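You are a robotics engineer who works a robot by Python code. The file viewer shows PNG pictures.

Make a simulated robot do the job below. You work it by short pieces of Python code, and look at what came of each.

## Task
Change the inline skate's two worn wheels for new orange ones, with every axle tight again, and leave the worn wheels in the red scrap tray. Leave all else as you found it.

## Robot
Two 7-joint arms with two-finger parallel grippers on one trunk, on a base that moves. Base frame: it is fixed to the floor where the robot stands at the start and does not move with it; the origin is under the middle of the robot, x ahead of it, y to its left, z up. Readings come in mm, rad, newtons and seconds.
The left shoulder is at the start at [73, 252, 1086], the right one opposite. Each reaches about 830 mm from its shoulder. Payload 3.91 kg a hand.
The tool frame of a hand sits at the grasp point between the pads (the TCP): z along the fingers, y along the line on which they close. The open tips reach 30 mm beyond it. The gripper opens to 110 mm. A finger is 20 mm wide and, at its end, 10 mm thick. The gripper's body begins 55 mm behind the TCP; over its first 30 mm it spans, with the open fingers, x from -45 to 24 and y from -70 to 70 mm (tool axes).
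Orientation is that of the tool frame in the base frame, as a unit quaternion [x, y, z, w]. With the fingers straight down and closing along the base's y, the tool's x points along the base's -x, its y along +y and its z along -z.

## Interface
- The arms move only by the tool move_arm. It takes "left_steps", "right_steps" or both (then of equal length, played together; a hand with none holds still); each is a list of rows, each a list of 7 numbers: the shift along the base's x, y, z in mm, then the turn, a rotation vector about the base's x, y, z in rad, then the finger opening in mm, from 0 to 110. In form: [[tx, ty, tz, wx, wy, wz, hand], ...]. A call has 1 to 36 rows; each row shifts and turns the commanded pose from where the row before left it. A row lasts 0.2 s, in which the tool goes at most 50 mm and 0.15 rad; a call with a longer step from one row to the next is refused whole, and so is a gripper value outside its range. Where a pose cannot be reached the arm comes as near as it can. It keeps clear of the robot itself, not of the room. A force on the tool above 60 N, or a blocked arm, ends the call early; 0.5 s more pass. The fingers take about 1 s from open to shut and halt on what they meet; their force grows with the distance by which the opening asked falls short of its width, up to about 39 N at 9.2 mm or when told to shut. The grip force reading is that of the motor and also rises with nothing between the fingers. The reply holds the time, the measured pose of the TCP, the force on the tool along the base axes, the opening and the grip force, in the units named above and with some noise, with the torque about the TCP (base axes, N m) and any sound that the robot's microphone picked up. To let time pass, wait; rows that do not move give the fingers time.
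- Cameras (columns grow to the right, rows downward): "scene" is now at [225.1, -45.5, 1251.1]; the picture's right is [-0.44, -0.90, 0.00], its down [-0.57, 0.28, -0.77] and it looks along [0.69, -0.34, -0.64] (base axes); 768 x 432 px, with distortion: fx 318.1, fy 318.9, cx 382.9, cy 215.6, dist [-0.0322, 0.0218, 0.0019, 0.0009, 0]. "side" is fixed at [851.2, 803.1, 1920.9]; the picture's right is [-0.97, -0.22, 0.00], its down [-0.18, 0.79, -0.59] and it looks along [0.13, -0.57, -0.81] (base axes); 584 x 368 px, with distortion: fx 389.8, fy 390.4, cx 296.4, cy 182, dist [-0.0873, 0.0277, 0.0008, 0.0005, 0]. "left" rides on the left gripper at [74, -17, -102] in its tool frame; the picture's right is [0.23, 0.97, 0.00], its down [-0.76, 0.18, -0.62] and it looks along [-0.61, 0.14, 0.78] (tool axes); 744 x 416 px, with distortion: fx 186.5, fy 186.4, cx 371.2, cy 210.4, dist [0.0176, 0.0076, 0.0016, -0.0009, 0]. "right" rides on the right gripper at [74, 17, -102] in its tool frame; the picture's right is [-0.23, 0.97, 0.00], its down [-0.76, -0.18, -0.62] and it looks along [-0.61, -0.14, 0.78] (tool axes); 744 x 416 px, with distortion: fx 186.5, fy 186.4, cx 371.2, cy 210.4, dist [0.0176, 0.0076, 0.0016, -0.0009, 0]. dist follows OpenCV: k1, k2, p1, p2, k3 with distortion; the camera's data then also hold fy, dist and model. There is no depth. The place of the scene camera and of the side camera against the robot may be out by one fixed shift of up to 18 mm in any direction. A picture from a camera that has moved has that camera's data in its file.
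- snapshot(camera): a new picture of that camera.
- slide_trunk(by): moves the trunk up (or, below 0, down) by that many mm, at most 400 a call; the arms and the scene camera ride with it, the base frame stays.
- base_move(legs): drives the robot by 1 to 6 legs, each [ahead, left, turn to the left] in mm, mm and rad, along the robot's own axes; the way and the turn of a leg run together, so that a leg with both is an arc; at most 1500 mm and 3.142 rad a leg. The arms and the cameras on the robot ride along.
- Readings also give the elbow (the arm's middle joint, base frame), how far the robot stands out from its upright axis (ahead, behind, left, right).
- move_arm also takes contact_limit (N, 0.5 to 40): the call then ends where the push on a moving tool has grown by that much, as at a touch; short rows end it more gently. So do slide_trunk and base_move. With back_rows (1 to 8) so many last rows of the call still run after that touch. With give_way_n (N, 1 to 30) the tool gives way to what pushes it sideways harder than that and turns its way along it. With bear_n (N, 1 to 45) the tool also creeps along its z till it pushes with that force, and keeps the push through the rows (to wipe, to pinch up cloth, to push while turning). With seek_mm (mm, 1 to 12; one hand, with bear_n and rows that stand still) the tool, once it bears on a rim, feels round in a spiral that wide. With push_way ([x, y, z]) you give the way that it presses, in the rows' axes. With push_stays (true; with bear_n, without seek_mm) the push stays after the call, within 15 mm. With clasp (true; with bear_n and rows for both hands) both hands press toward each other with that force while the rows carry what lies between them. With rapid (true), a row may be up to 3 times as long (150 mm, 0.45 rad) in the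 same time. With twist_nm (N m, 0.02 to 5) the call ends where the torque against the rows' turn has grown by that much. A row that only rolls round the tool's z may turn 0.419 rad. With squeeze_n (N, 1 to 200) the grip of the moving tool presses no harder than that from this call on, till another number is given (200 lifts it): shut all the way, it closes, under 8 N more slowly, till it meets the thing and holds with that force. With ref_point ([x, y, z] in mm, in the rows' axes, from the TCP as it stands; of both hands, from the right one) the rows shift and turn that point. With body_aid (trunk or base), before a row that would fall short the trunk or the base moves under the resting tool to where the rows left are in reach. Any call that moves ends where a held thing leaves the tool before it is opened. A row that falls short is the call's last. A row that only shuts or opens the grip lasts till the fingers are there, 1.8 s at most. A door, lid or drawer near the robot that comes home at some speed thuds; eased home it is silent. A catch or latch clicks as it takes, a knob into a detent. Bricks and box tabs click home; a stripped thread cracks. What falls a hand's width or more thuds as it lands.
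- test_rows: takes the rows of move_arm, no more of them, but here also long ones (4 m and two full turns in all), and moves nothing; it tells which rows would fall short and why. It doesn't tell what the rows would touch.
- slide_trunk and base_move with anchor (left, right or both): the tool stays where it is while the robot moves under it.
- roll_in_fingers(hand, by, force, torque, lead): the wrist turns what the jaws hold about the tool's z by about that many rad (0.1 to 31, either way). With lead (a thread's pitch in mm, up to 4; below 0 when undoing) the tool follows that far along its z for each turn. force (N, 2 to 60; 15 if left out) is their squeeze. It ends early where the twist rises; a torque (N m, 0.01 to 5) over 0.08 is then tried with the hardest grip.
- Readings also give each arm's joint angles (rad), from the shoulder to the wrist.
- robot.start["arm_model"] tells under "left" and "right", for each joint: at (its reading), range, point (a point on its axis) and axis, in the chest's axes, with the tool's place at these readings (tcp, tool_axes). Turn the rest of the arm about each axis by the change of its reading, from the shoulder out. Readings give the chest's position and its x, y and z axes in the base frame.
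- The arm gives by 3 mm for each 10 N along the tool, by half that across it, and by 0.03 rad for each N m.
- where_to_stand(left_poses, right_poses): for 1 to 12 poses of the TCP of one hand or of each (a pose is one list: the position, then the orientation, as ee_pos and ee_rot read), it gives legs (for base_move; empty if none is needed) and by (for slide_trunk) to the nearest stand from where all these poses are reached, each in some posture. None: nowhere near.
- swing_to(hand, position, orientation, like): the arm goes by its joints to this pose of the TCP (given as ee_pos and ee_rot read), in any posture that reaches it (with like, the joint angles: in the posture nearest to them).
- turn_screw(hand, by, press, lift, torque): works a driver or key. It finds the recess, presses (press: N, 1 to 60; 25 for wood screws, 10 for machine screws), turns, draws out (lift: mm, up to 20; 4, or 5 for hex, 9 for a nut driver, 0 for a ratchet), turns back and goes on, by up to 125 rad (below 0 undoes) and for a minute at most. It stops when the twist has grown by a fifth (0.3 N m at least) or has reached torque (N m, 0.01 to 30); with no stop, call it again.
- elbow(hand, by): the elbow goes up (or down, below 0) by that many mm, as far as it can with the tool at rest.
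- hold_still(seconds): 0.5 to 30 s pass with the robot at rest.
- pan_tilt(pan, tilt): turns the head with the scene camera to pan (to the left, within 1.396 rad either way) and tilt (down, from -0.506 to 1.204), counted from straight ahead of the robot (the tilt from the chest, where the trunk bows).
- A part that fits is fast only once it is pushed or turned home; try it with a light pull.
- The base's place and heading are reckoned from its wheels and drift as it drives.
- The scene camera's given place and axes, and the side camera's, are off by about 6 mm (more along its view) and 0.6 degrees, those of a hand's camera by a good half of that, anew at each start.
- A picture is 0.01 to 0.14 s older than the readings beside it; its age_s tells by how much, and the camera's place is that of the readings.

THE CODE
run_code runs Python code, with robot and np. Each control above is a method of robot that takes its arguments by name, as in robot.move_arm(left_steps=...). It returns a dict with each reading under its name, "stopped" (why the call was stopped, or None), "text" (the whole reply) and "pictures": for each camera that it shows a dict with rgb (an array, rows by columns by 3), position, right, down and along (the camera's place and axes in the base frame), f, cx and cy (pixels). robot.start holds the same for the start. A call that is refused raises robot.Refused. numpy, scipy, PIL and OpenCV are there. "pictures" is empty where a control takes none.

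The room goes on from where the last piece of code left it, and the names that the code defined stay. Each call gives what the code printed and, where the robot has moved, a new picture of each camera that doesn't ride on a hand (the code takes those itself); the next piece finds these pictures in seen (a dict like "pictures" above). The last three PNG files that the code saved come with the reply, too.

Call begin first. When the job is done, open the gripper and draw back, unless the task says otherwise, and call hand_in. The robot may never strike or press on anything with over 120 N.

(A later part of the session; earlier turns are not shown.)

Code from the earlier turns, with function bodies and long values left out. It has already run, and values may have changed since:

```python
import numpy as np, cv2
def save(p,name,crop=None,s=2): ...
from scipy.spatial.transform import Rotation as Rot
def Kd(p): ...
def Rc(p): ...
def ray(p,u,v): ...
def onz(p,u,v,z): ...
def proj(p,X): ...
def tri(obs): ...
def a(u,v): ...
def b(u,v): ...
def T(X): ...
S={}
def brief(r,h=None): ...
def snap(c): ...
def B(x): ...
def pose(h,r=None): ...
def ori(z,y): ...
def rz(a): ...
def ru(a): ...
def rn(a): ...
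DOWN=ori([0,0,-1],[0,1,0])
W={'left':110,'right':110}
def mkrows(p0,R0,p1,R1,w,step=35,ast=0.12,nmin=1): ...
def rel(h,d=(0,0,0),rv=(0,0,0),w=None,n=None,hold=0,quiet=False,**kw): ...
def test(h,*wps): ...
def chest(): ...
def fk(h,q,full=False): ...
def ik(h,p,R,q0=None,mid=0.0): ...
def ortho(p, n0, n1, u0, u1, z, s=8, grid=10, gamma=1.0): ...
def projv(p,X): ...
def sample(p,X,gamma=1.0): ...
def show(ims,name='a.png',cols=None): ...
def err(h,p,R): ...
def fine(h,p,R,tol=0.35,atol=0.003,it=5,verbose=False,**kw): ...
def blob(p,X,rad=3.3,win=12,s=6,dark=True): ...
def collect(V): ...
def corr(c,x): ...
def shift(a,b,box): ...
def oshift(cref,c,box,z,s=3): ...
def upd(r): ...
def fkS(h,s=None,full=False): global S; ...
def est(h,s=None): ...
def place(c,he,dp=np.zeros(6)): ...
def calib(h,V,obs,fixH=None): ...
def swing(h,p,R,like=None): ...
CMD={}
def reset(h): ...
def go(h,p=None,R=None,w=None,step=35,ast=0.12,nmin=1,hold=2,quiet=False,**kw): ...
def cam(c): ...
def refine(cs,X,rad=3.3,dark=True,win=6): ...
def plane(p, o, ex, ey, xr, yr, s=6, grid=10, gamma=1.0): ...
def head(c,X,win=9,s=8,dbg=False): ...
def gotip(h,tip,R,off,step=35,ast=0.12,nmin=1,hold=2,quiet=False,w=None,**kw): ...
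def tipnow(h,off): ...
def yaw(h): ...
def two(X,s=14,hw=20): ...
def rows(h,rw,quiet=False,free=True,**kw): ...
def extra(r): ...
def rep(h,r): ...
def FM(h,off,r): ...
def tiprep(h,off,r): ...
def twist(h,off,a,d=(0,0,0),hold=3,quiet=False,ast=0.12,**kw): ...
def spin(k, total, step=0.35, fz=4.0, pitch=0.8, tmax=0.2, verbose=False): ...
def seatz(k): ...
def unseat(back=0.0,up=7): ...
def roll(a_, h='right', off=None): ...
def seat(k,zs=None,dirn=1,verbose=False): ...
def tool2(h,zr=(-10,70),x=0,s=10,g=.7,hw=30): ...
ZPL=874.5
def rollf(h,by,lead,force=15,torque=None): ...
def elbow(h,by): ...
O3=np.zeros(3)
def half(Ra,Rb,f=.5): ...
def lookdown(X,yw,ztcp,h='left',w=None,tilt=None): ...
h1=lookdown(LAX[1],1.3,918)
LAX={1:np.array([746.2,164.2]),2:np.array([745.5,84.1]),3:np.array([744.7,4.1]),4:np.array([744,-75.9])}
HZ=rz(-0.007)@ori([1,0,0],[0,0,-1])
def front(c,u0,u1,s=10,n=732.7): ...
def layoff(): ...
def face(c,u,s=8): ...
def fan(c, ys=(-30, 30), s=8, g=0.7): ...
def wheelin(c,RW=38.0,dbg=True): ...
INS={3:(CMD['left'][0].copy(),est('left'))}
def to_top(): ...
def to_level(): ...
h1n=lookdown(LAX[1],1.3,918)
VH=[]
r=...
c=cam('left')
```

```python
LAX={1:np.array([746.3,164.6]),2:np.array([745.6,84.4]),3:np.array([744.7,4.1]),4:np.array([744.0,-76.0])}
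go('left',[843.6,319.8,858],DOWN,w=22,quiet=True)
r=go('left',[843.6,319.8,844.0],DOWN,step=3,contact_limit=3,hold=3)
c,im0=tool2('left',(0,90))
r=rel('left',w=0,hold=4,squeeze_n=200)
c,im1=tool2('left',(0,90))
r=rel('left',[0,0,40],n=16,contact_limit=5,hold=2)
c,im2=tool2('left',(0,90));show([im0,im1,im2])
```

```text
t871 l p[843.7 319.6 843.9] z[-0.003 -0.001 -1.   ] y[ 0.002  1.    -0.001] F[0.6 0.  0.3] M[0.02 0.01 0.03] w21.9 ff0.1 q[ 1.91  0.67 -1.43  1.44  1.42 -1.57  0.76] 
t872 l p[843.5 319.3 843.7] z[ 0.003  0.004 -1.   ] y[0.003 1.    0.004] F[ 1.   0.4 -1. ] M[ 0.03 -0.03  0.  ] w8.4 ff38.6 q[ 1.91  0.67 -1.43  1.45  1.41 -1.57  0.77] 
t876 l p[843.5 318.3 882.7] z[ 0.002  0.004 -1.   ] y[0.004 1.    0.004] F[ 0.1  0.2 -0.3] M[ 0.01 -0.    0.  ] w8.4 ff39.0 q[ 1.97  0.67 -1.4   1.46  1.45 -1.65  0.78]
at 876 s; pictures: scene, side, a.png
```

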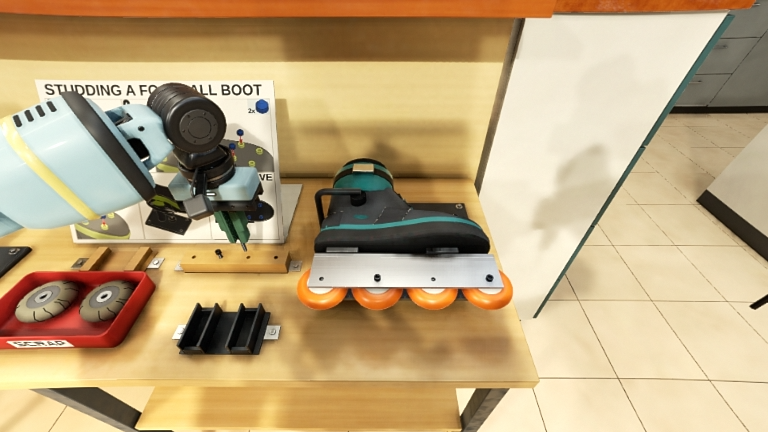

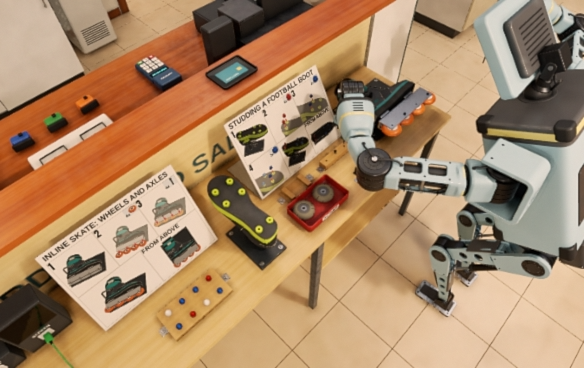

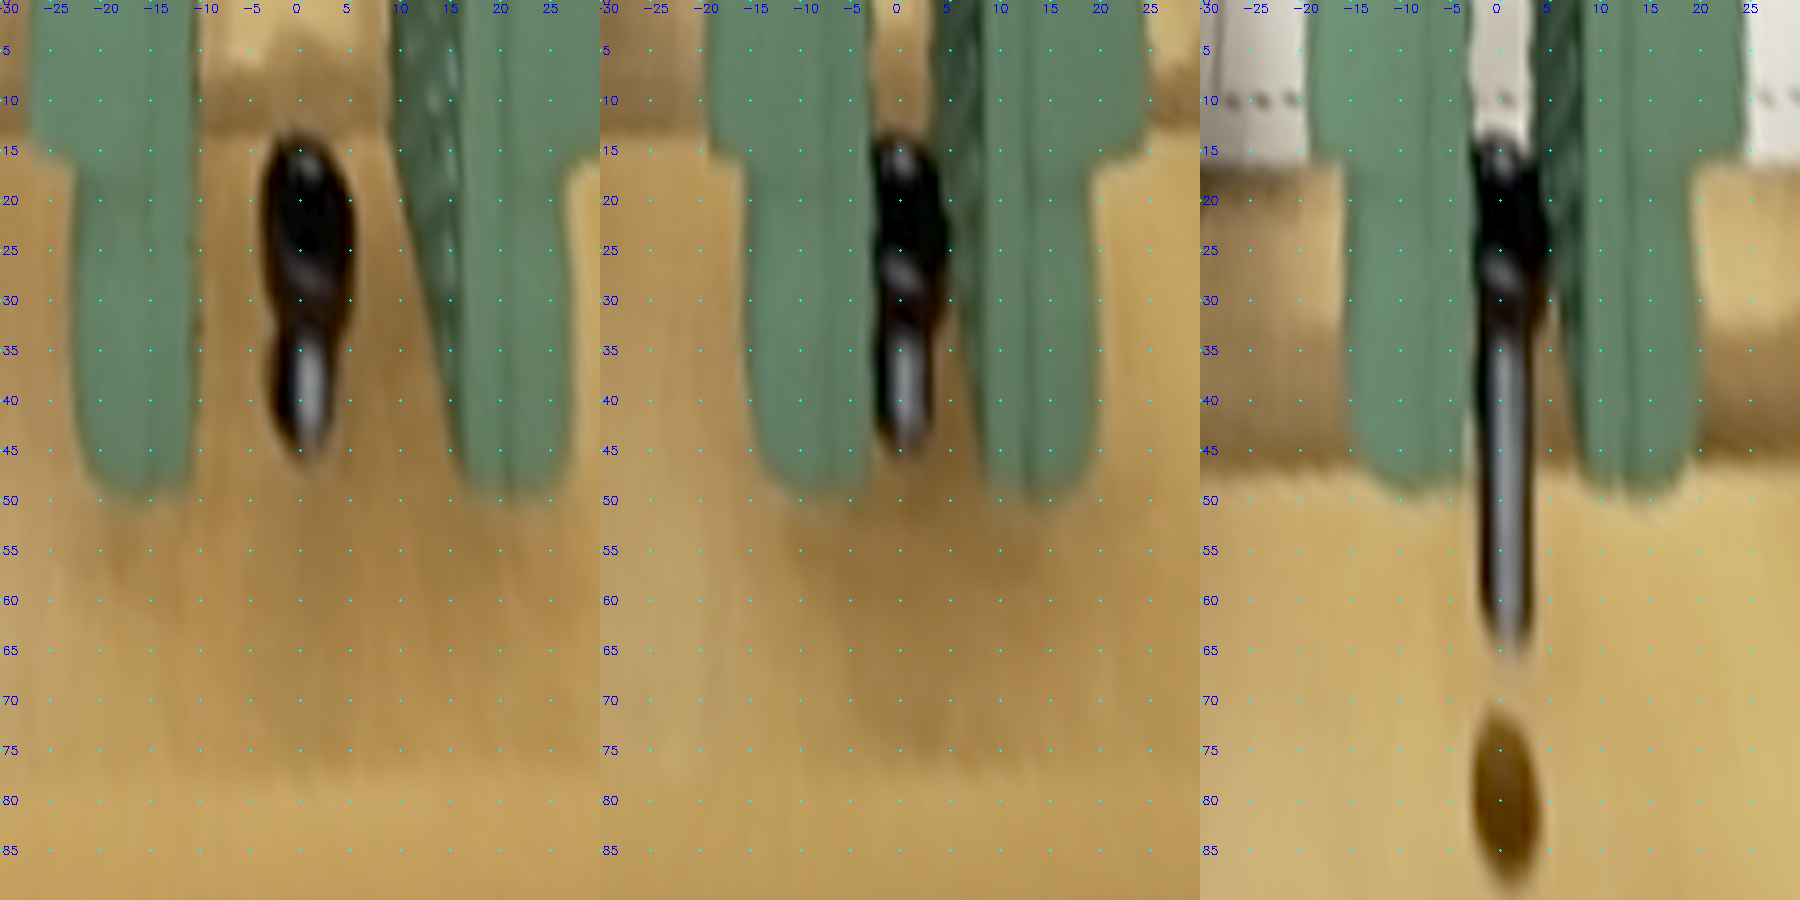

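```python
AT=np.array([0.1,0.6,61.2])
def upright(dx,dy=0): # tool turn that makes a pin with slope (dx,dy) in tool axes vertical
    return DOWN@Rot.from_rotvec([dy,-dx,0]).as_matrix()
RA=upright(0.02);print(np.round(RA@np.array([0.02,0,1]),4).tolist())
go('left',[835,320,975],DOWN,quiet=True);go('left',[750,200,985],RA,quiet=True)
gotip('left',[*LAX[1],ZPL+30],RA,AT,quiet=True)
def holeoff(k,AT):
    c,im=tool2('left',(20,100));p,R=c['est'];t=p+R@AT
    Y,uv,m=blob(c,[*LAX[k],ZPL],3.15,win=3);print('hole',Y,round(m,2),'tip',t,'off',np.round(Y[:2]-t[:2],2).tolist())
    return Y[:2]-t[:2],im
gotip('left',[*LAX[1],ZPL+14],RA,AT,hold=4)
off,im=holeoff(1,AT);show([im])
```

```text
[0.0, 0.0, -1.0002]
t881 l tip[747.6 164.5 889.5] yaw-0.003 z[0.022 0.002] F[-0.   0.2 -0.1] Mtip[-0.03  0.01  0.01] w8.4 ff39 q7 1.31 
hole [746.7 164.2 874.5] 0.92 tip [747.6 164.5 889.5] off [-0.87, -0.32]
at 881 s; pictures: scene, side, a.png
```

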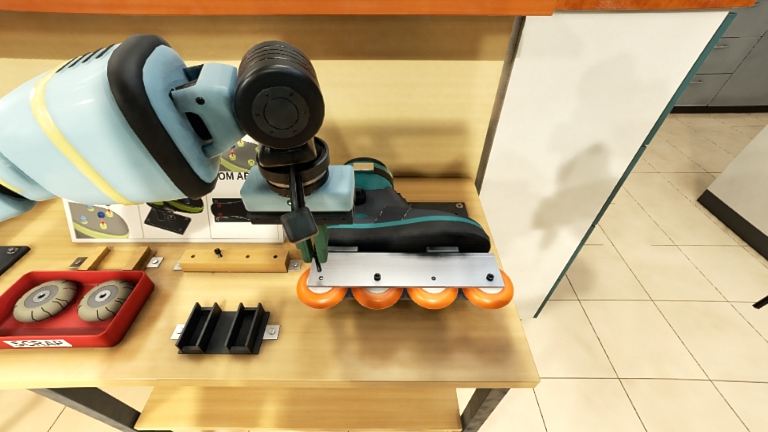

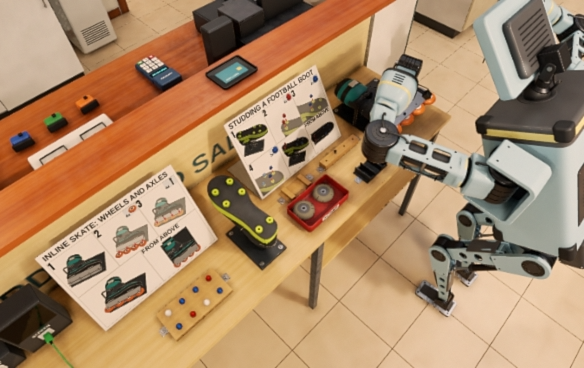

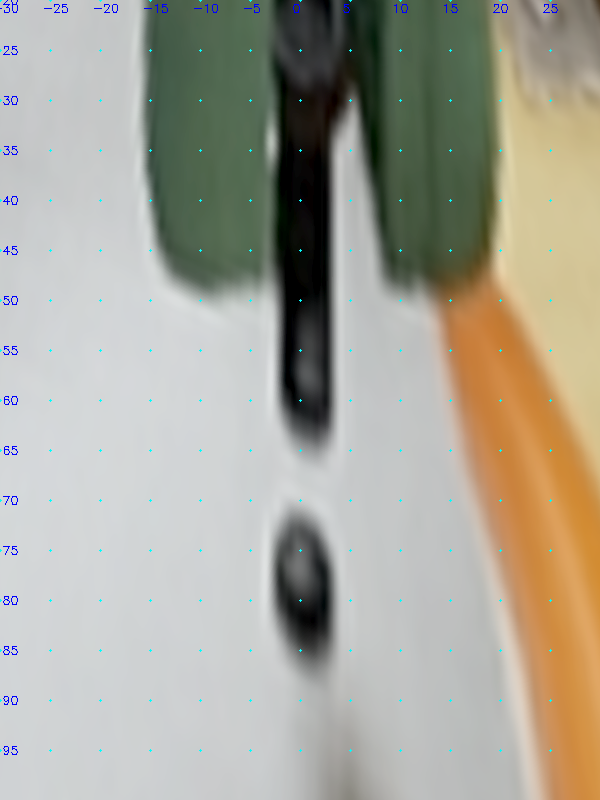

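```python
rel('left',[off[0],off[1],-11],n=3,hold=2,quiet=True)
r=rel('left',[0,0,-14],n=14,contact_limit=3,quiet=True,free=False);tiprep('left',AT,r)
if not r['stopped']:
    r=rel('left',[0,0,-22],n=22,contact_limit=3,quiet=True,free=False);tiprep('left',AT,r)
r=upd(robot.hold_still(seconds=0.6));tiprep('left',AT,r)
c,im=tool2('left',(0,80));show([im])
```

```text
t886 l tip[745.  164.6 862.7] yaw-0.002 z[0.021 0.002] F[ 0.5 -0.   0. ] Mtip[-0.    0.04 -0.01] w8.4 ff39 q7 1.32 
t890 l tip[746.1 164.2 845.7] yaw-0.003 z[0.024 0.001] F[ 1.9 -1.   0.2] Mtip[ 0.01 -0.01  0.02] w8.4 ff39 q7 1.32 stopped in row 19 (left hand): TOUCH
t890 l tip[746.1 164.2 845.7] yaw-0.003 z[0.024 0.001] F[ 3.6 -1.9 -0.5] Mtip[ 0.04  0.13 -0.03] w8.4 ff39 q7 1.32
at 890 s; pictures: scene, side, a.png
```

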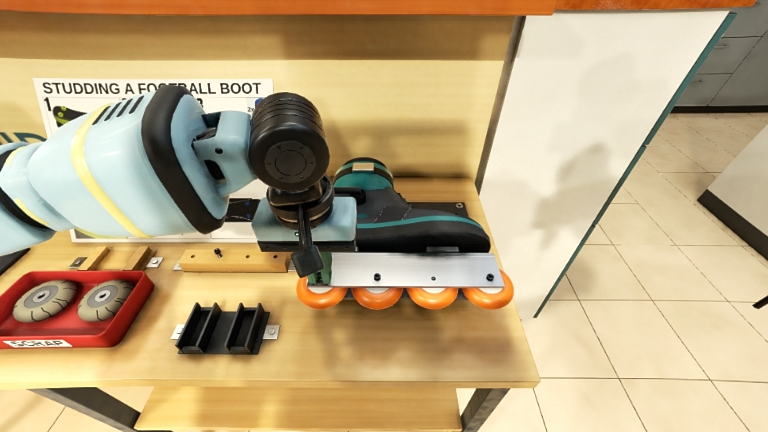

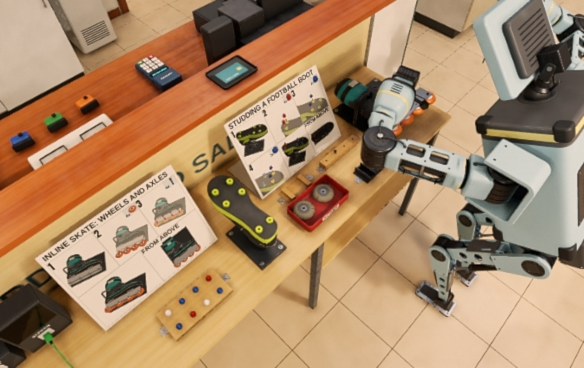

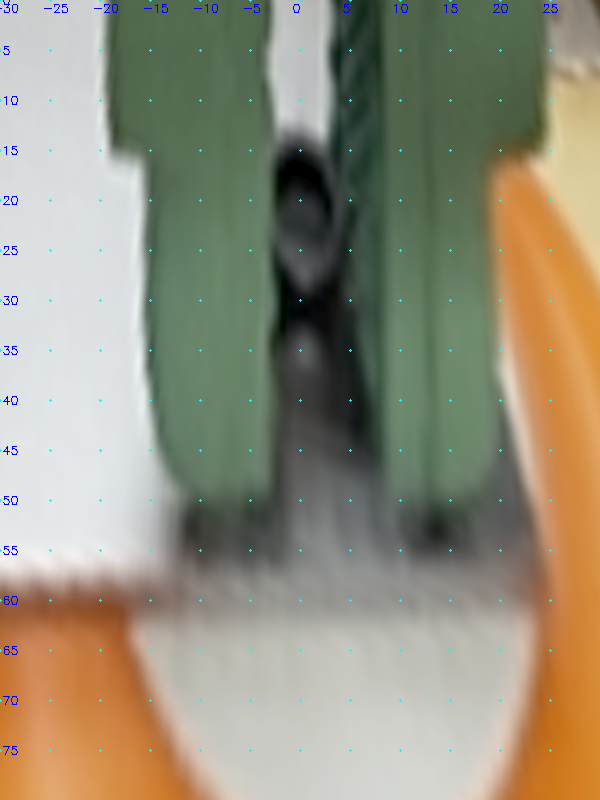

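```python
rel('left',w=18,hold=2,quiet=True)
go('left',[746.4,164.4,908],DOWN,hold=3)
c,im0=tool2('left',(0,80))
r=rollf('left',11,0.8)
c,im=tool2('left',(0,80));show([im0,im]);print(T(S['left_elbow']))
```

```text
t892 l p[745.3 164.6 908.7] z[-0.     0.001 -1.   ] y[0.002 1.    0.001] F[-0.5 -1.3  0. ] M[-0.03 -0.02  0.01] w18.2 ff0.1 q[ 2.07  0.47 -1.48  1.78  1.55 -1.65  1.31] 
t927 l p[746.8 163.2 907.1] z[ 0.003  0.005 -1.   ] y[ 1.    -0.011  0.003] F[0.6 0.4 0. ] M[ 0.02  0.02 -0.02] w16.6 ff0.0 q[ 1.75  0.38 -1.08  1.77  1.29 -1.97 -0.33] fingers rolled: 10.996 / strokes: 5
   yaw -1.582
[630.4 427.9 984.9]
at 927 s; pictures: scene, side, a.png
```

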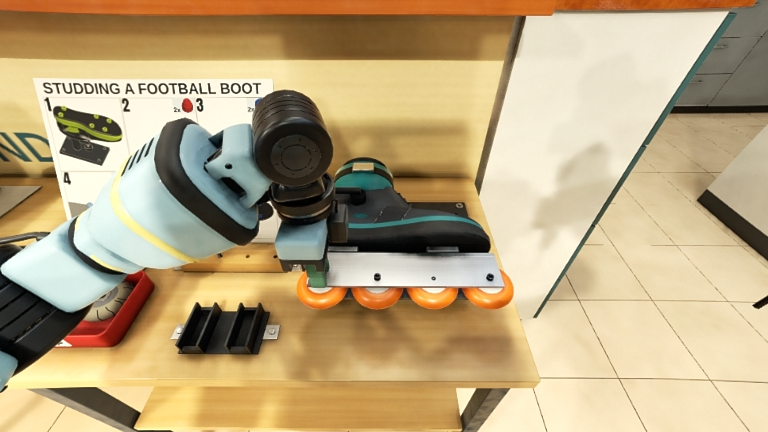

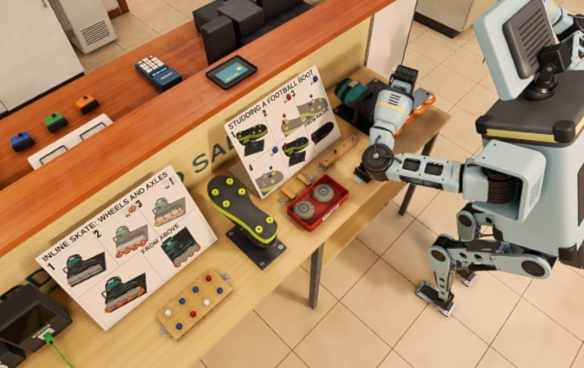

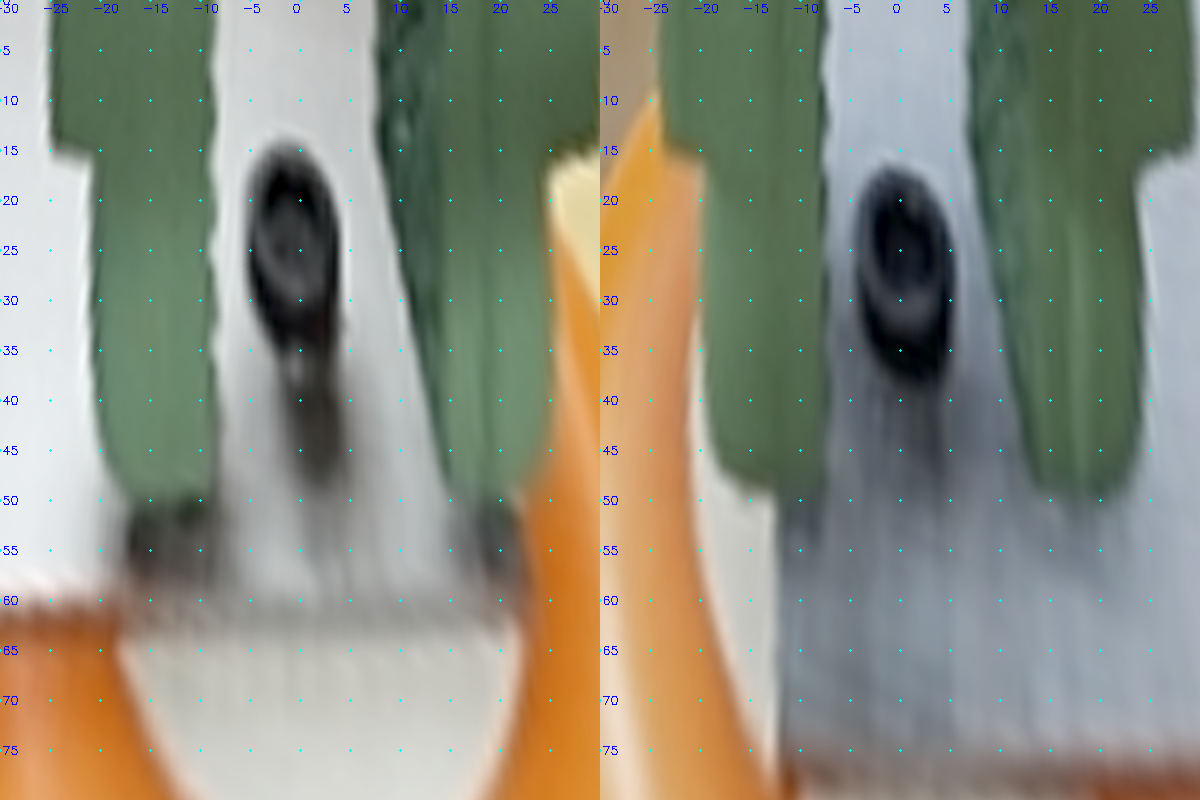

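```python
elbow('left',110)
go('left',[746.3,164.0,907.2],rz(yaw('left'))@DOWN,w=17,contact_limit=4)
r=rollf('left',16,0.8)
c,im=tool2('left',(0,80));show([im]);print(T(S['left_elbow']))
```

```text
elbow [ 638.8  451.7 1094.8] 
t929 l p[746.2 164.6 908.1] z[-0.006 -0.003 -1.   ] y[ 1.    -0.01  -0.006] F[-0.  -0.7  0.3] M[ 0.02 -0.03 -0.02] w16.6 ff0.0 q[ 2.15  0.47 -1.58  1.77  1.62 -1.58 -0.28] 
t987 l p[746.4 164.4 908. ] z[-0.011 -0.001 -1.   ] y[ 0.207 -0.978 -0.001] F[-0.5  0.3  0.5] M[-0.01 -0.01  0.03] w15.6 ff0.0 q[ 1.76  0.38 -1.08  1.76  1.31 -1.97 -1.68] fingers rolled: 14.957 / strokes: 8
   yaw -2.933
[630.4 427.9 986.2]
at 987 s; pictures: scene, side, a.png
```

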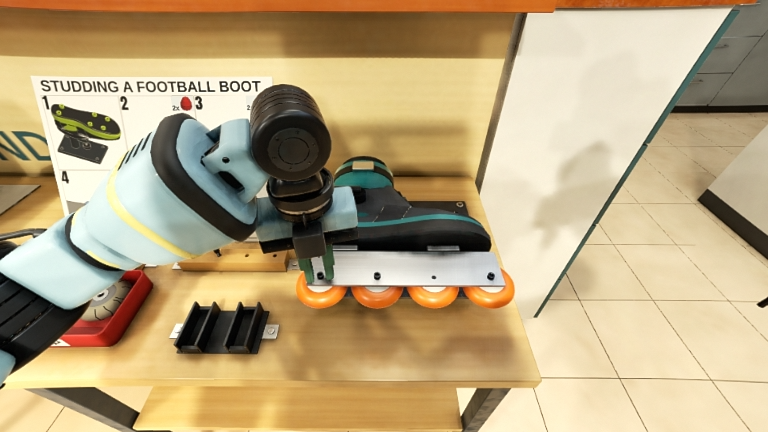

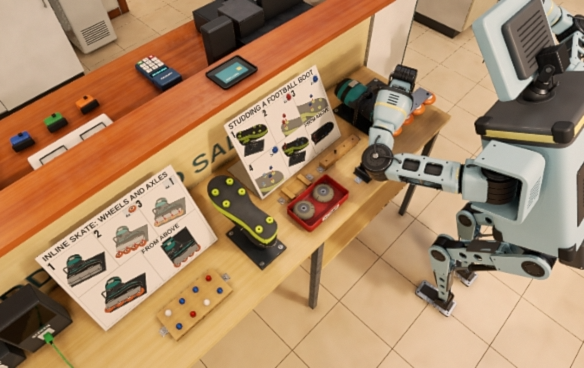

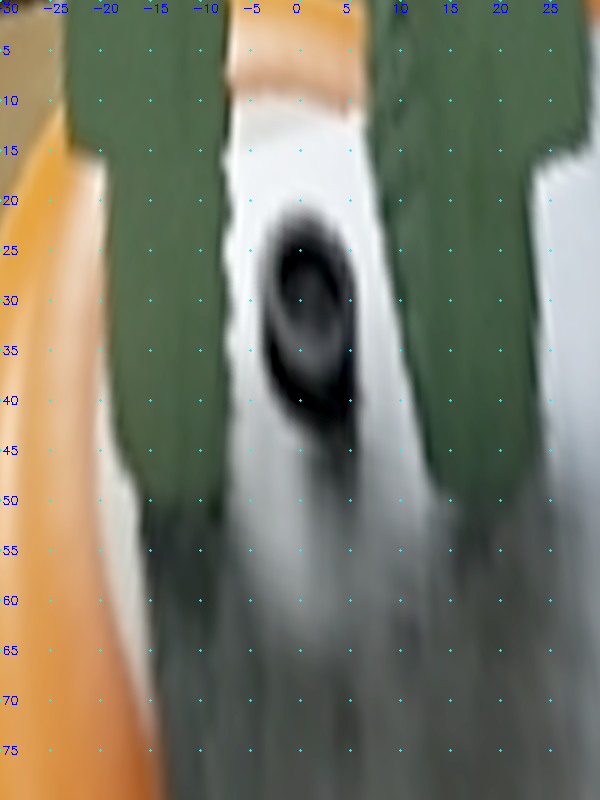

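```python
def fingertight(k,y0=1.2,tmax=0.15,span=3.6):
    rel('left',[0,0,0],w=18,hold=1,quiet=True)
    ycur=yaw('left');ycur=ycur-2*np.pi if ycur>2.2 else ycur
    roll(y0-ycur,'left',O3)
    r=go('left',[*LAX[k],905.7],rz(y0)@DOWN,step=1,contact_limit=4,quiet=True)
    r=rel('left',w=0,hold=3,squeeze_n=200,quiet=True);tiprep('left',O3,r)
    done=0
    while done<span:
        F,M=FM('left',O3,r)
        d=np.clip(F*0.15,-.6,.6)*(np.abs(F)>1.5)
        r=twist('left',O3,-0.14,d,hold=3,quiet=True);done+=0.14
        F,M=FM('left',O3,r);print('%.2f:%.2f'%(done,M[2]),end=' ')
        if M[2]>tmax or r['stopped']: break
    print();tiprep('left',O3,r)
    rel('left',w=18,hold=2,quiet=True)
    return M[2]>tmax
elbow('left',110)
LAX[1]=np.array([746.2,164.2])
print(fingertight(1))
c,im=tool2('left',(0,80));show([im])
```

```text
elbow [ 636.5  454.4 1094.7] 
t998 l tip[747.  164.6 906.2] yaw1.202 z[-0.002  0.001] F[-3.   0.6 -1. ] Mtip[0.04 0.07 0.  ] w8.0 ff39 q7 2.50 
0.14:0.05 0.28:0.15 0.42:0.04 0.56:0.00 0.70:0.01 0.84:-0.08 0.98:0.04 1.12:0.19 
t1007 l tip[746.3 164.8 906.7] yaw0.085 z[0.001 0.   ] F[-0.7 -1.1  2.4] Mtip[0.04 0.01 0.19] w7.7 ff39 q7 1.39 
True
at 1008 s; pictures: scene, side, a.png
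```

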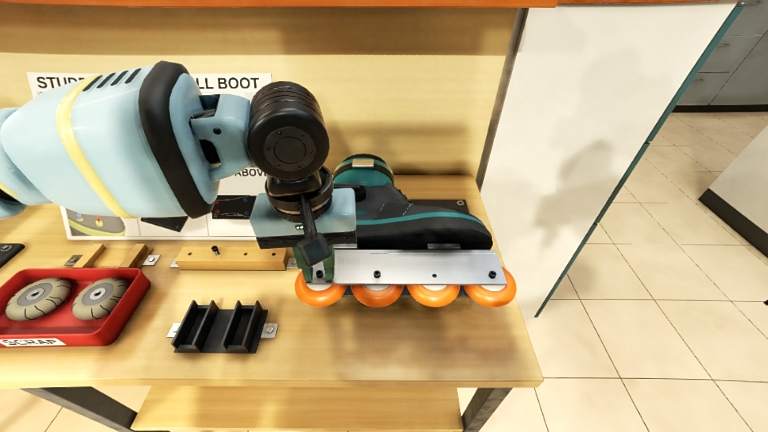

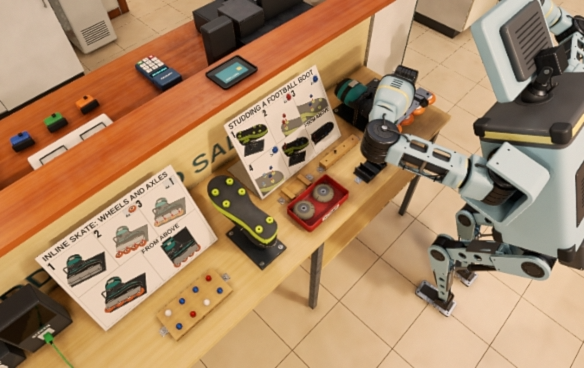

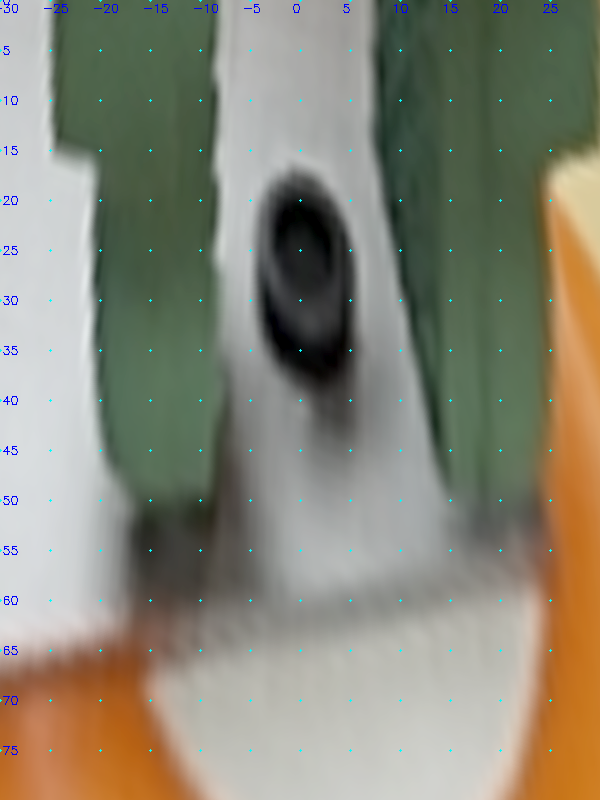

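```python
rel('left',[0,0,60],n=5,quiet=True)
go('left',[790,280,975],DOWN,w=22,quiet=True);go('left',[844,370,930],DOWN,quiet=True)
go('left',[844.4,370.2,858],DOWN,quiet=True)
r=go('left',[844.4,370.2,844.0],DOWN,step=3,contact_limit=3,hold=3)
c,im0=tool2('left',(0,90))
r=rel('left',w=0,hold=4,squeeze_n=200)
r=rel('left',[0,0,40],n=16,contact_limit=5,hold=2)
c,im2=tool2('left',(0,90));show([im0,im2])
```

```text
t1015 l p[844.5 370.9 842.7] z[ 0.    -0.005 -1.   ] y[-0.001  1.    -0.005] F[ 0.9 -0.4  0.4] M[-0.02 -0.02 -0.02] w21.9 ff0.1 q[ 2.04  0.76 -1.65  1.42  1.55 -1.45  0.67] 
t1017 l p[844.8 370.  843.4] z[ 0. -0. -1.] y[-0.002  1.    -0.   ] F[-0.2 -0.  -0.1] M[0. 0. 0.] w8.8 ff39.2 q[ 2.04  0.76 -1.65  1.42  1.54 -1.45  0.67] 
t1020 l p[844.  370.5 882.9] z[-0.  0. -1.] y[-0.002  1.     0.   ] F[ 0.2  0.2 -0.6] M[-0.01  0.02  0.03] w8.8 ff38.8 q[ 2.1   0.77 -1.61  1.44  1.57 -1.53  0.68]
at 1021 s; pictures: scene, side, a.png
```

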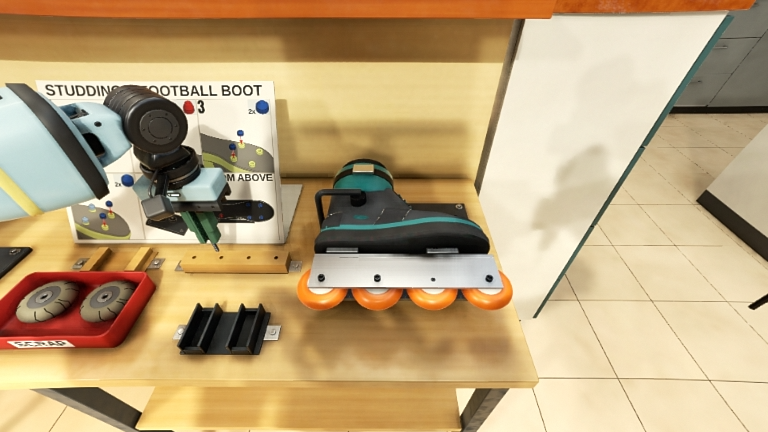

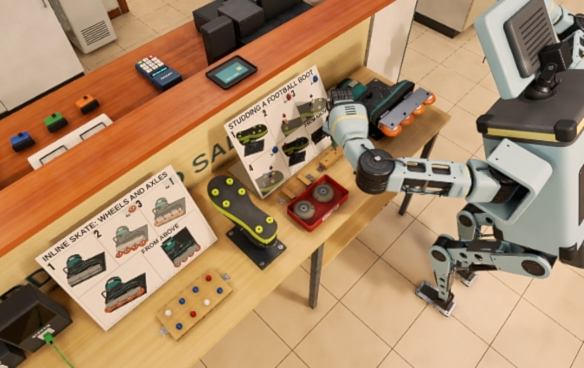

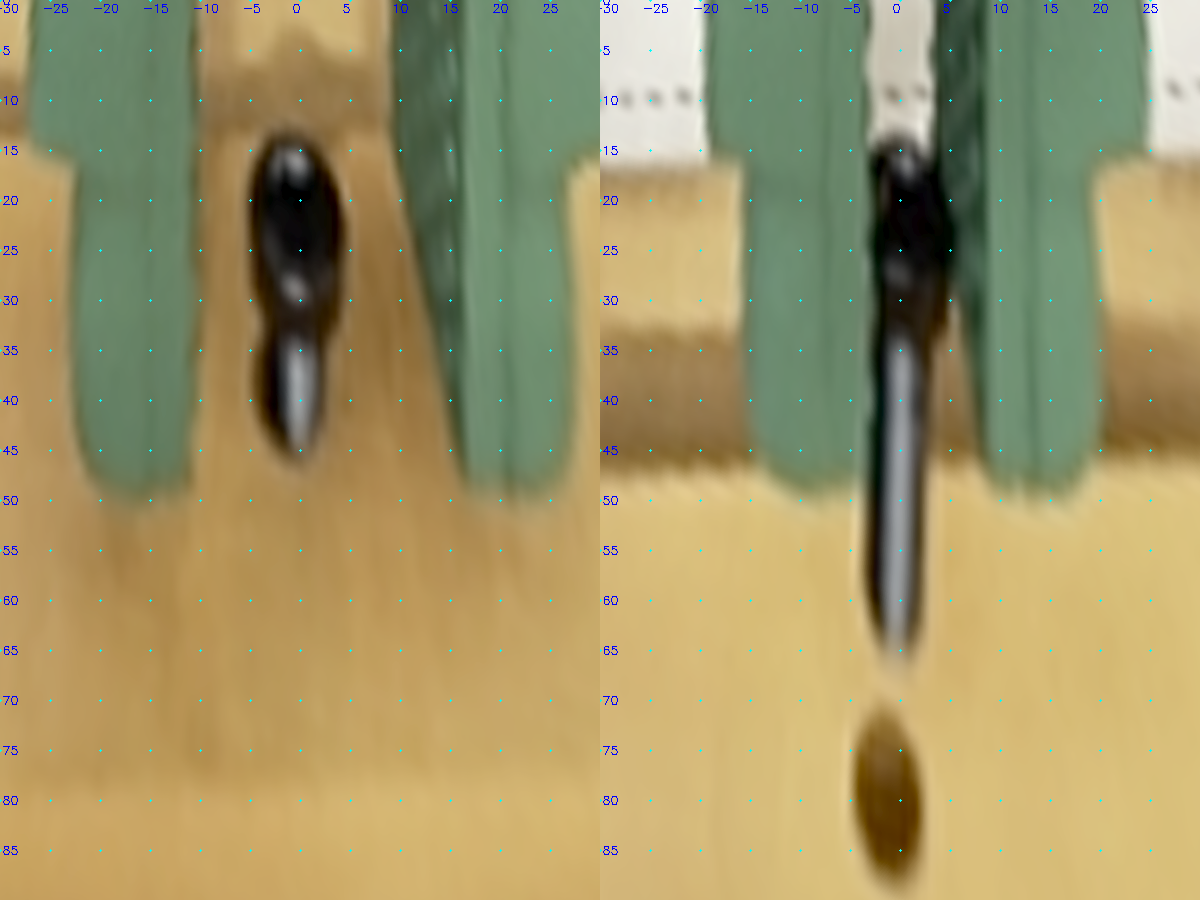

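```python
AT=np.array([0.4,-0.7,60.8])
RA=upright(0.02,-0.027);print(np.round(RA@np.array([0.02,-0.027,1]),4).tolist())
go('left',[835,360,975],DOWN,quiet=True);go('left',[750,200,990],RA,quiet=True);go('left',[745,20,985],RA,quiet=True)
gotip('left',[*LAX[3],ZPL+14],RA,AT,hold=4,step=15)
off,im=holeoff(3,AT);show([im])
```

```text
[0.0, 0.0, -1.0006]
t1027 l tip[745.1   3.6 888.9] yaw-0.002 z[0.019 0.025] F[-0.   0.8  0.4] Mtip[-0.08 -0.02 -0.02] w8.8 ff39 q7 1.38 
hole [745.3   5.  874.5] 0.89 tip [745.1   3.6 888.9] off [0.14, 1.44]
at 1027 s; pictures: scene, side, a.png
```

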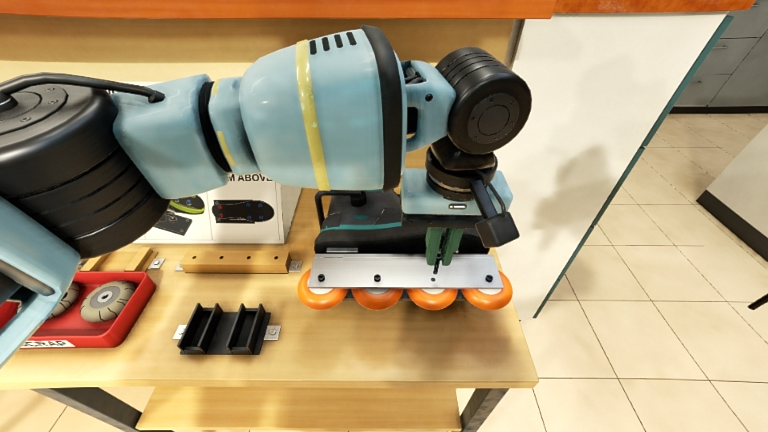

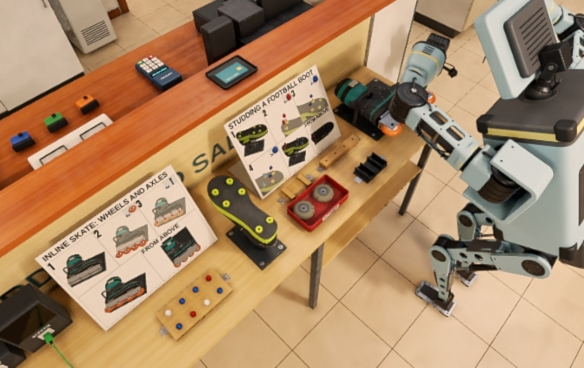

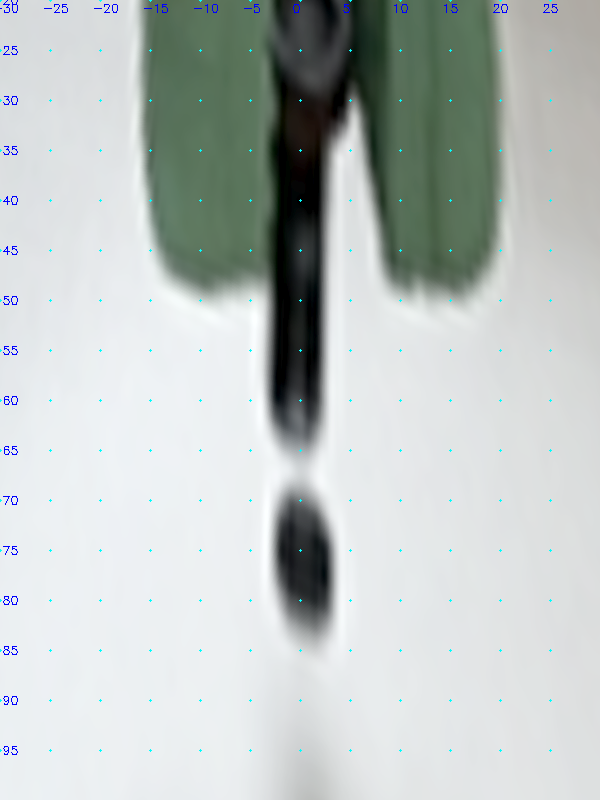

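```python
rel('left',[0.2,1.1,-11],n=3,hold=2,quiet=True)
r=rel('left',[0,0,-14],n=14,contact_limit=3,quiet=True,free=False);tiprep('left',AT,r)
if not r['stopped']:
    r=rel('left',[0,0,-22],n=22,contact_limit=3,quiet=True,free=False);tiprep('left',AT,r)
r=upd(robot.hold_still(seconds=0.6));tiprep('left',AT,r)
c,im=tool2('left',(0,80));show([im])
```

```text
t1031 l tip[745.5   5.4 863.7] yaw-0.002 z[0.019 0.025] F[-0.2  0.6 -0.1] Mtip[-0.01 -0.01 -0.  ] w8.8 ff39 q7 1.39 
t1036 l tip[745.8   4.4 844. ] yaw-0.002 z[0.018 0.025] F[-0.1 -0.4  0.4] Mtip[ 0.02 -0.01 -0.04] w8.8 ff39 q7 1.39 stopped in row 21 (left hand): TOUCH
t1036 l tip[745.8   4.4 844. ] yaw-0.002 z[0.018 0.025] F[0.1 0.6 0.6] Mtip[ 0.01  0.03 -0.  ] w8.8 ff39 q7 1.39
at 1036 s; pictures: scene, side, a.png
```

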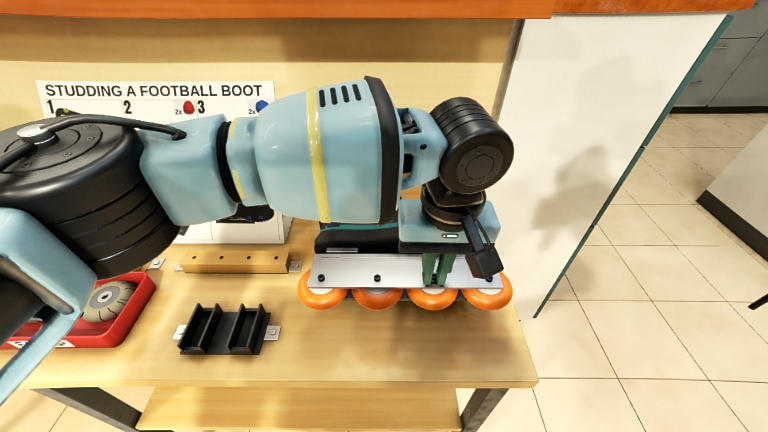

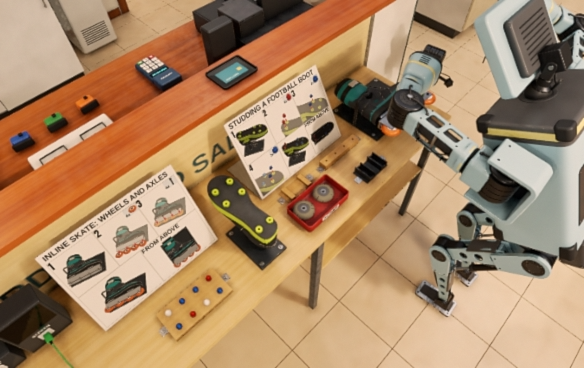

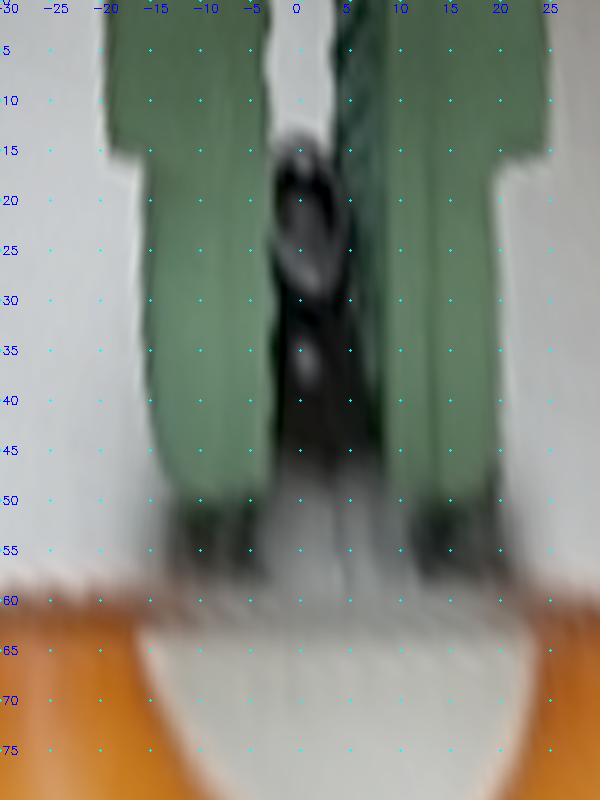

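```python
rel('left',[0,0,1],w=18,hold=2,quiet=True)
LAX[3]=np.array([745.2,4.4])
go('left',[*LAX[3],907.3],DOWN,hold=3)
c,im0=tool2('left',(0,80))
r=rollf('left',11,0.8)
c,im=tool2('left',(0,80))
elbow('left',110)
go('left',[*LAX[3],906.3],rz(yaw('left'))@DOWN,w=17,contact_limit=4)
r=rollf('left',11,0.8)
c,im2=tool2('left',(0,80));show([im0,im,im2]);print(T(S['left_elbow']))
```

```text
t1038 l p[744.6   4.1 907. ] z[ 0.    -0.001 -1.   ] y[ 0.004  1.    -0.001] F[ 0.6 -0.6 -0.8] M[ 0.01  0.02 -0.02] w17.5 ff0.1 q[ 2.14  0.01 -1.59  1.39  1.61 -1.56  1.38] 
t1072 l p[745.1   3.7 906.1] z[-0.004 -0.001 -1.   ] y[ 1.    -0.02  -0.004] F[-0.7 -0.1  0.1] M[ 0.    0.01 -0.02] w17.0 ff0.0 q[ 1.76 -0.08 -1.1   1.38  1.11 -1.96 -0.3 ] fingers rolled: 10.996 / strokes: 5
   yaw -1.591
elbow [ 657.1  297.4 1095.1] 
t1074 l p[744.3   4.6 905.6] z[ 0.004  0.    -1.   ] y[ 1.    -0.019  0.004] F[-0.9  0.1 -0.4] M[-0.01 -0.01  0.03] w17.0 ff0.0 q[ 2.13  0.01 -1.57  1.39  1.59 -1.57 -0.2 ] 
t1109 l p[744.6   4.  904.7] z[ 0.003 -0.003 -1.   ] y[-0.027 -1.     0.003] F[ 0.8 -0.8 -0.6] M[0.02 0.   0.  ] w16.5 ff0.1 q[ 1.84 -0.04 -1.21  1.4   1.23 -1.87 -1.83] fingers rolled: 10.996 / strokes: 5
   yaw 3.114
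[ 650.3  285.6 1009.8]
at 1109 s; pictures: scene, side, a.png
```

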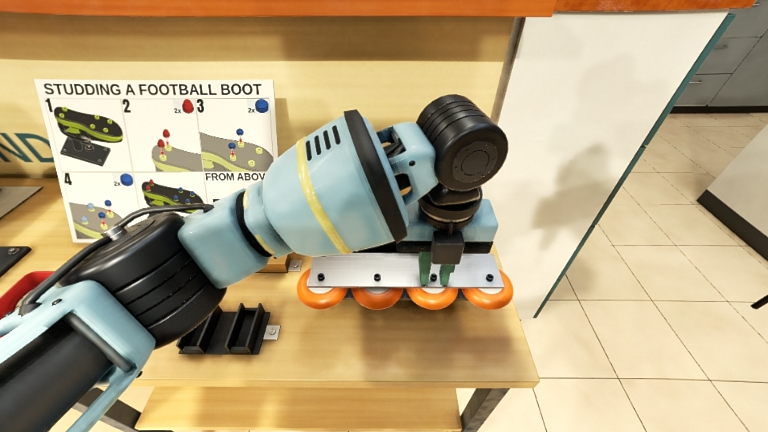

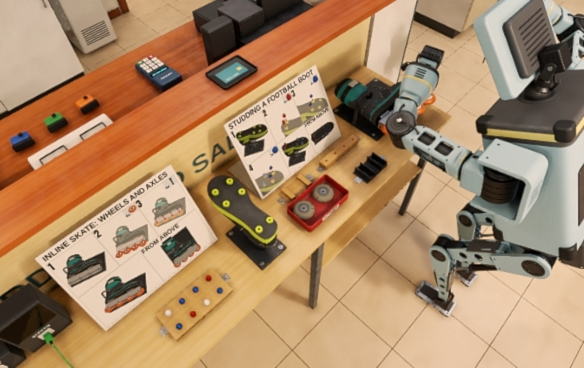

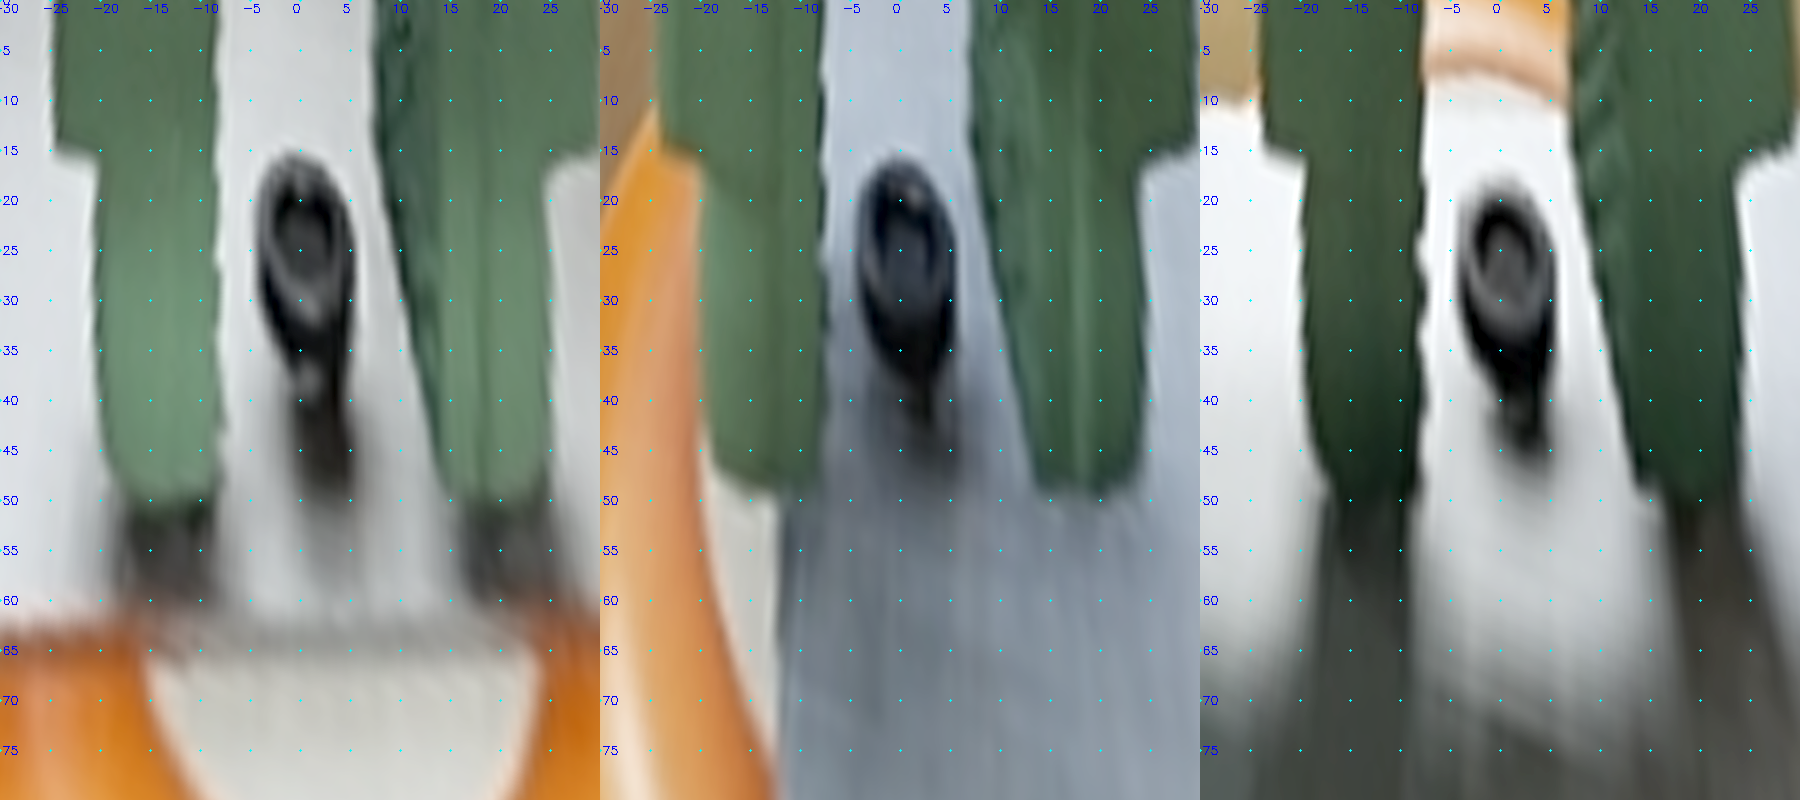

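```python
rel('left',[0,0,1.5],quiet=True)
elbow('left',100)
LAX[3]=np.array([744.8,4.3])
ok=fingertight(3,tmax=0.13,span=4.0)
c,im=tool2('left',(0,80));show([im]);print(ok)
```

```text
elbow [ 657.2  299.5 1118.5] 
t1121 l tip[745.5   4.9 906.2] yaw1.203 z[-0.002 -0.005] F[ 0.6  0.4 -0.1] Mtip[ 0.01 -0.02  0.04] w8.7 ff38 q7 2.53 
0.14:0.00 0.28:0.02 0.42:0.03 0.56:-0.02 0.70:-0.03 0.84:0.01 0.98:0.01 1.12:-0.06 1.26:-0.01 1.40:-0.01 1.54:0.00 1.68:0.00 1.82:-0.01 1.96:0.00 2.10:0.00 2.24:-0.03 2.38:0.01 2.52:0.04 2.66:0.01 2.80:-0.03 2.94:-0.03 3.08:0.06 3.22:0.03 3.36:0.03 3.50:0.09 3.64:0.11 3.78:0.04 3.92:0.05 4.06:-0.02 
t1154 l tip[744.4   3.1 905.6] yaw-2.853 z[-0.002  0.002] F[-1.7 -0.3  0.2] Mtip[-0.01  0.06 -0.02] w8.4 ff39 q7 -1.47 
False
at 1155 s; pictures: scene, side, a.png
```

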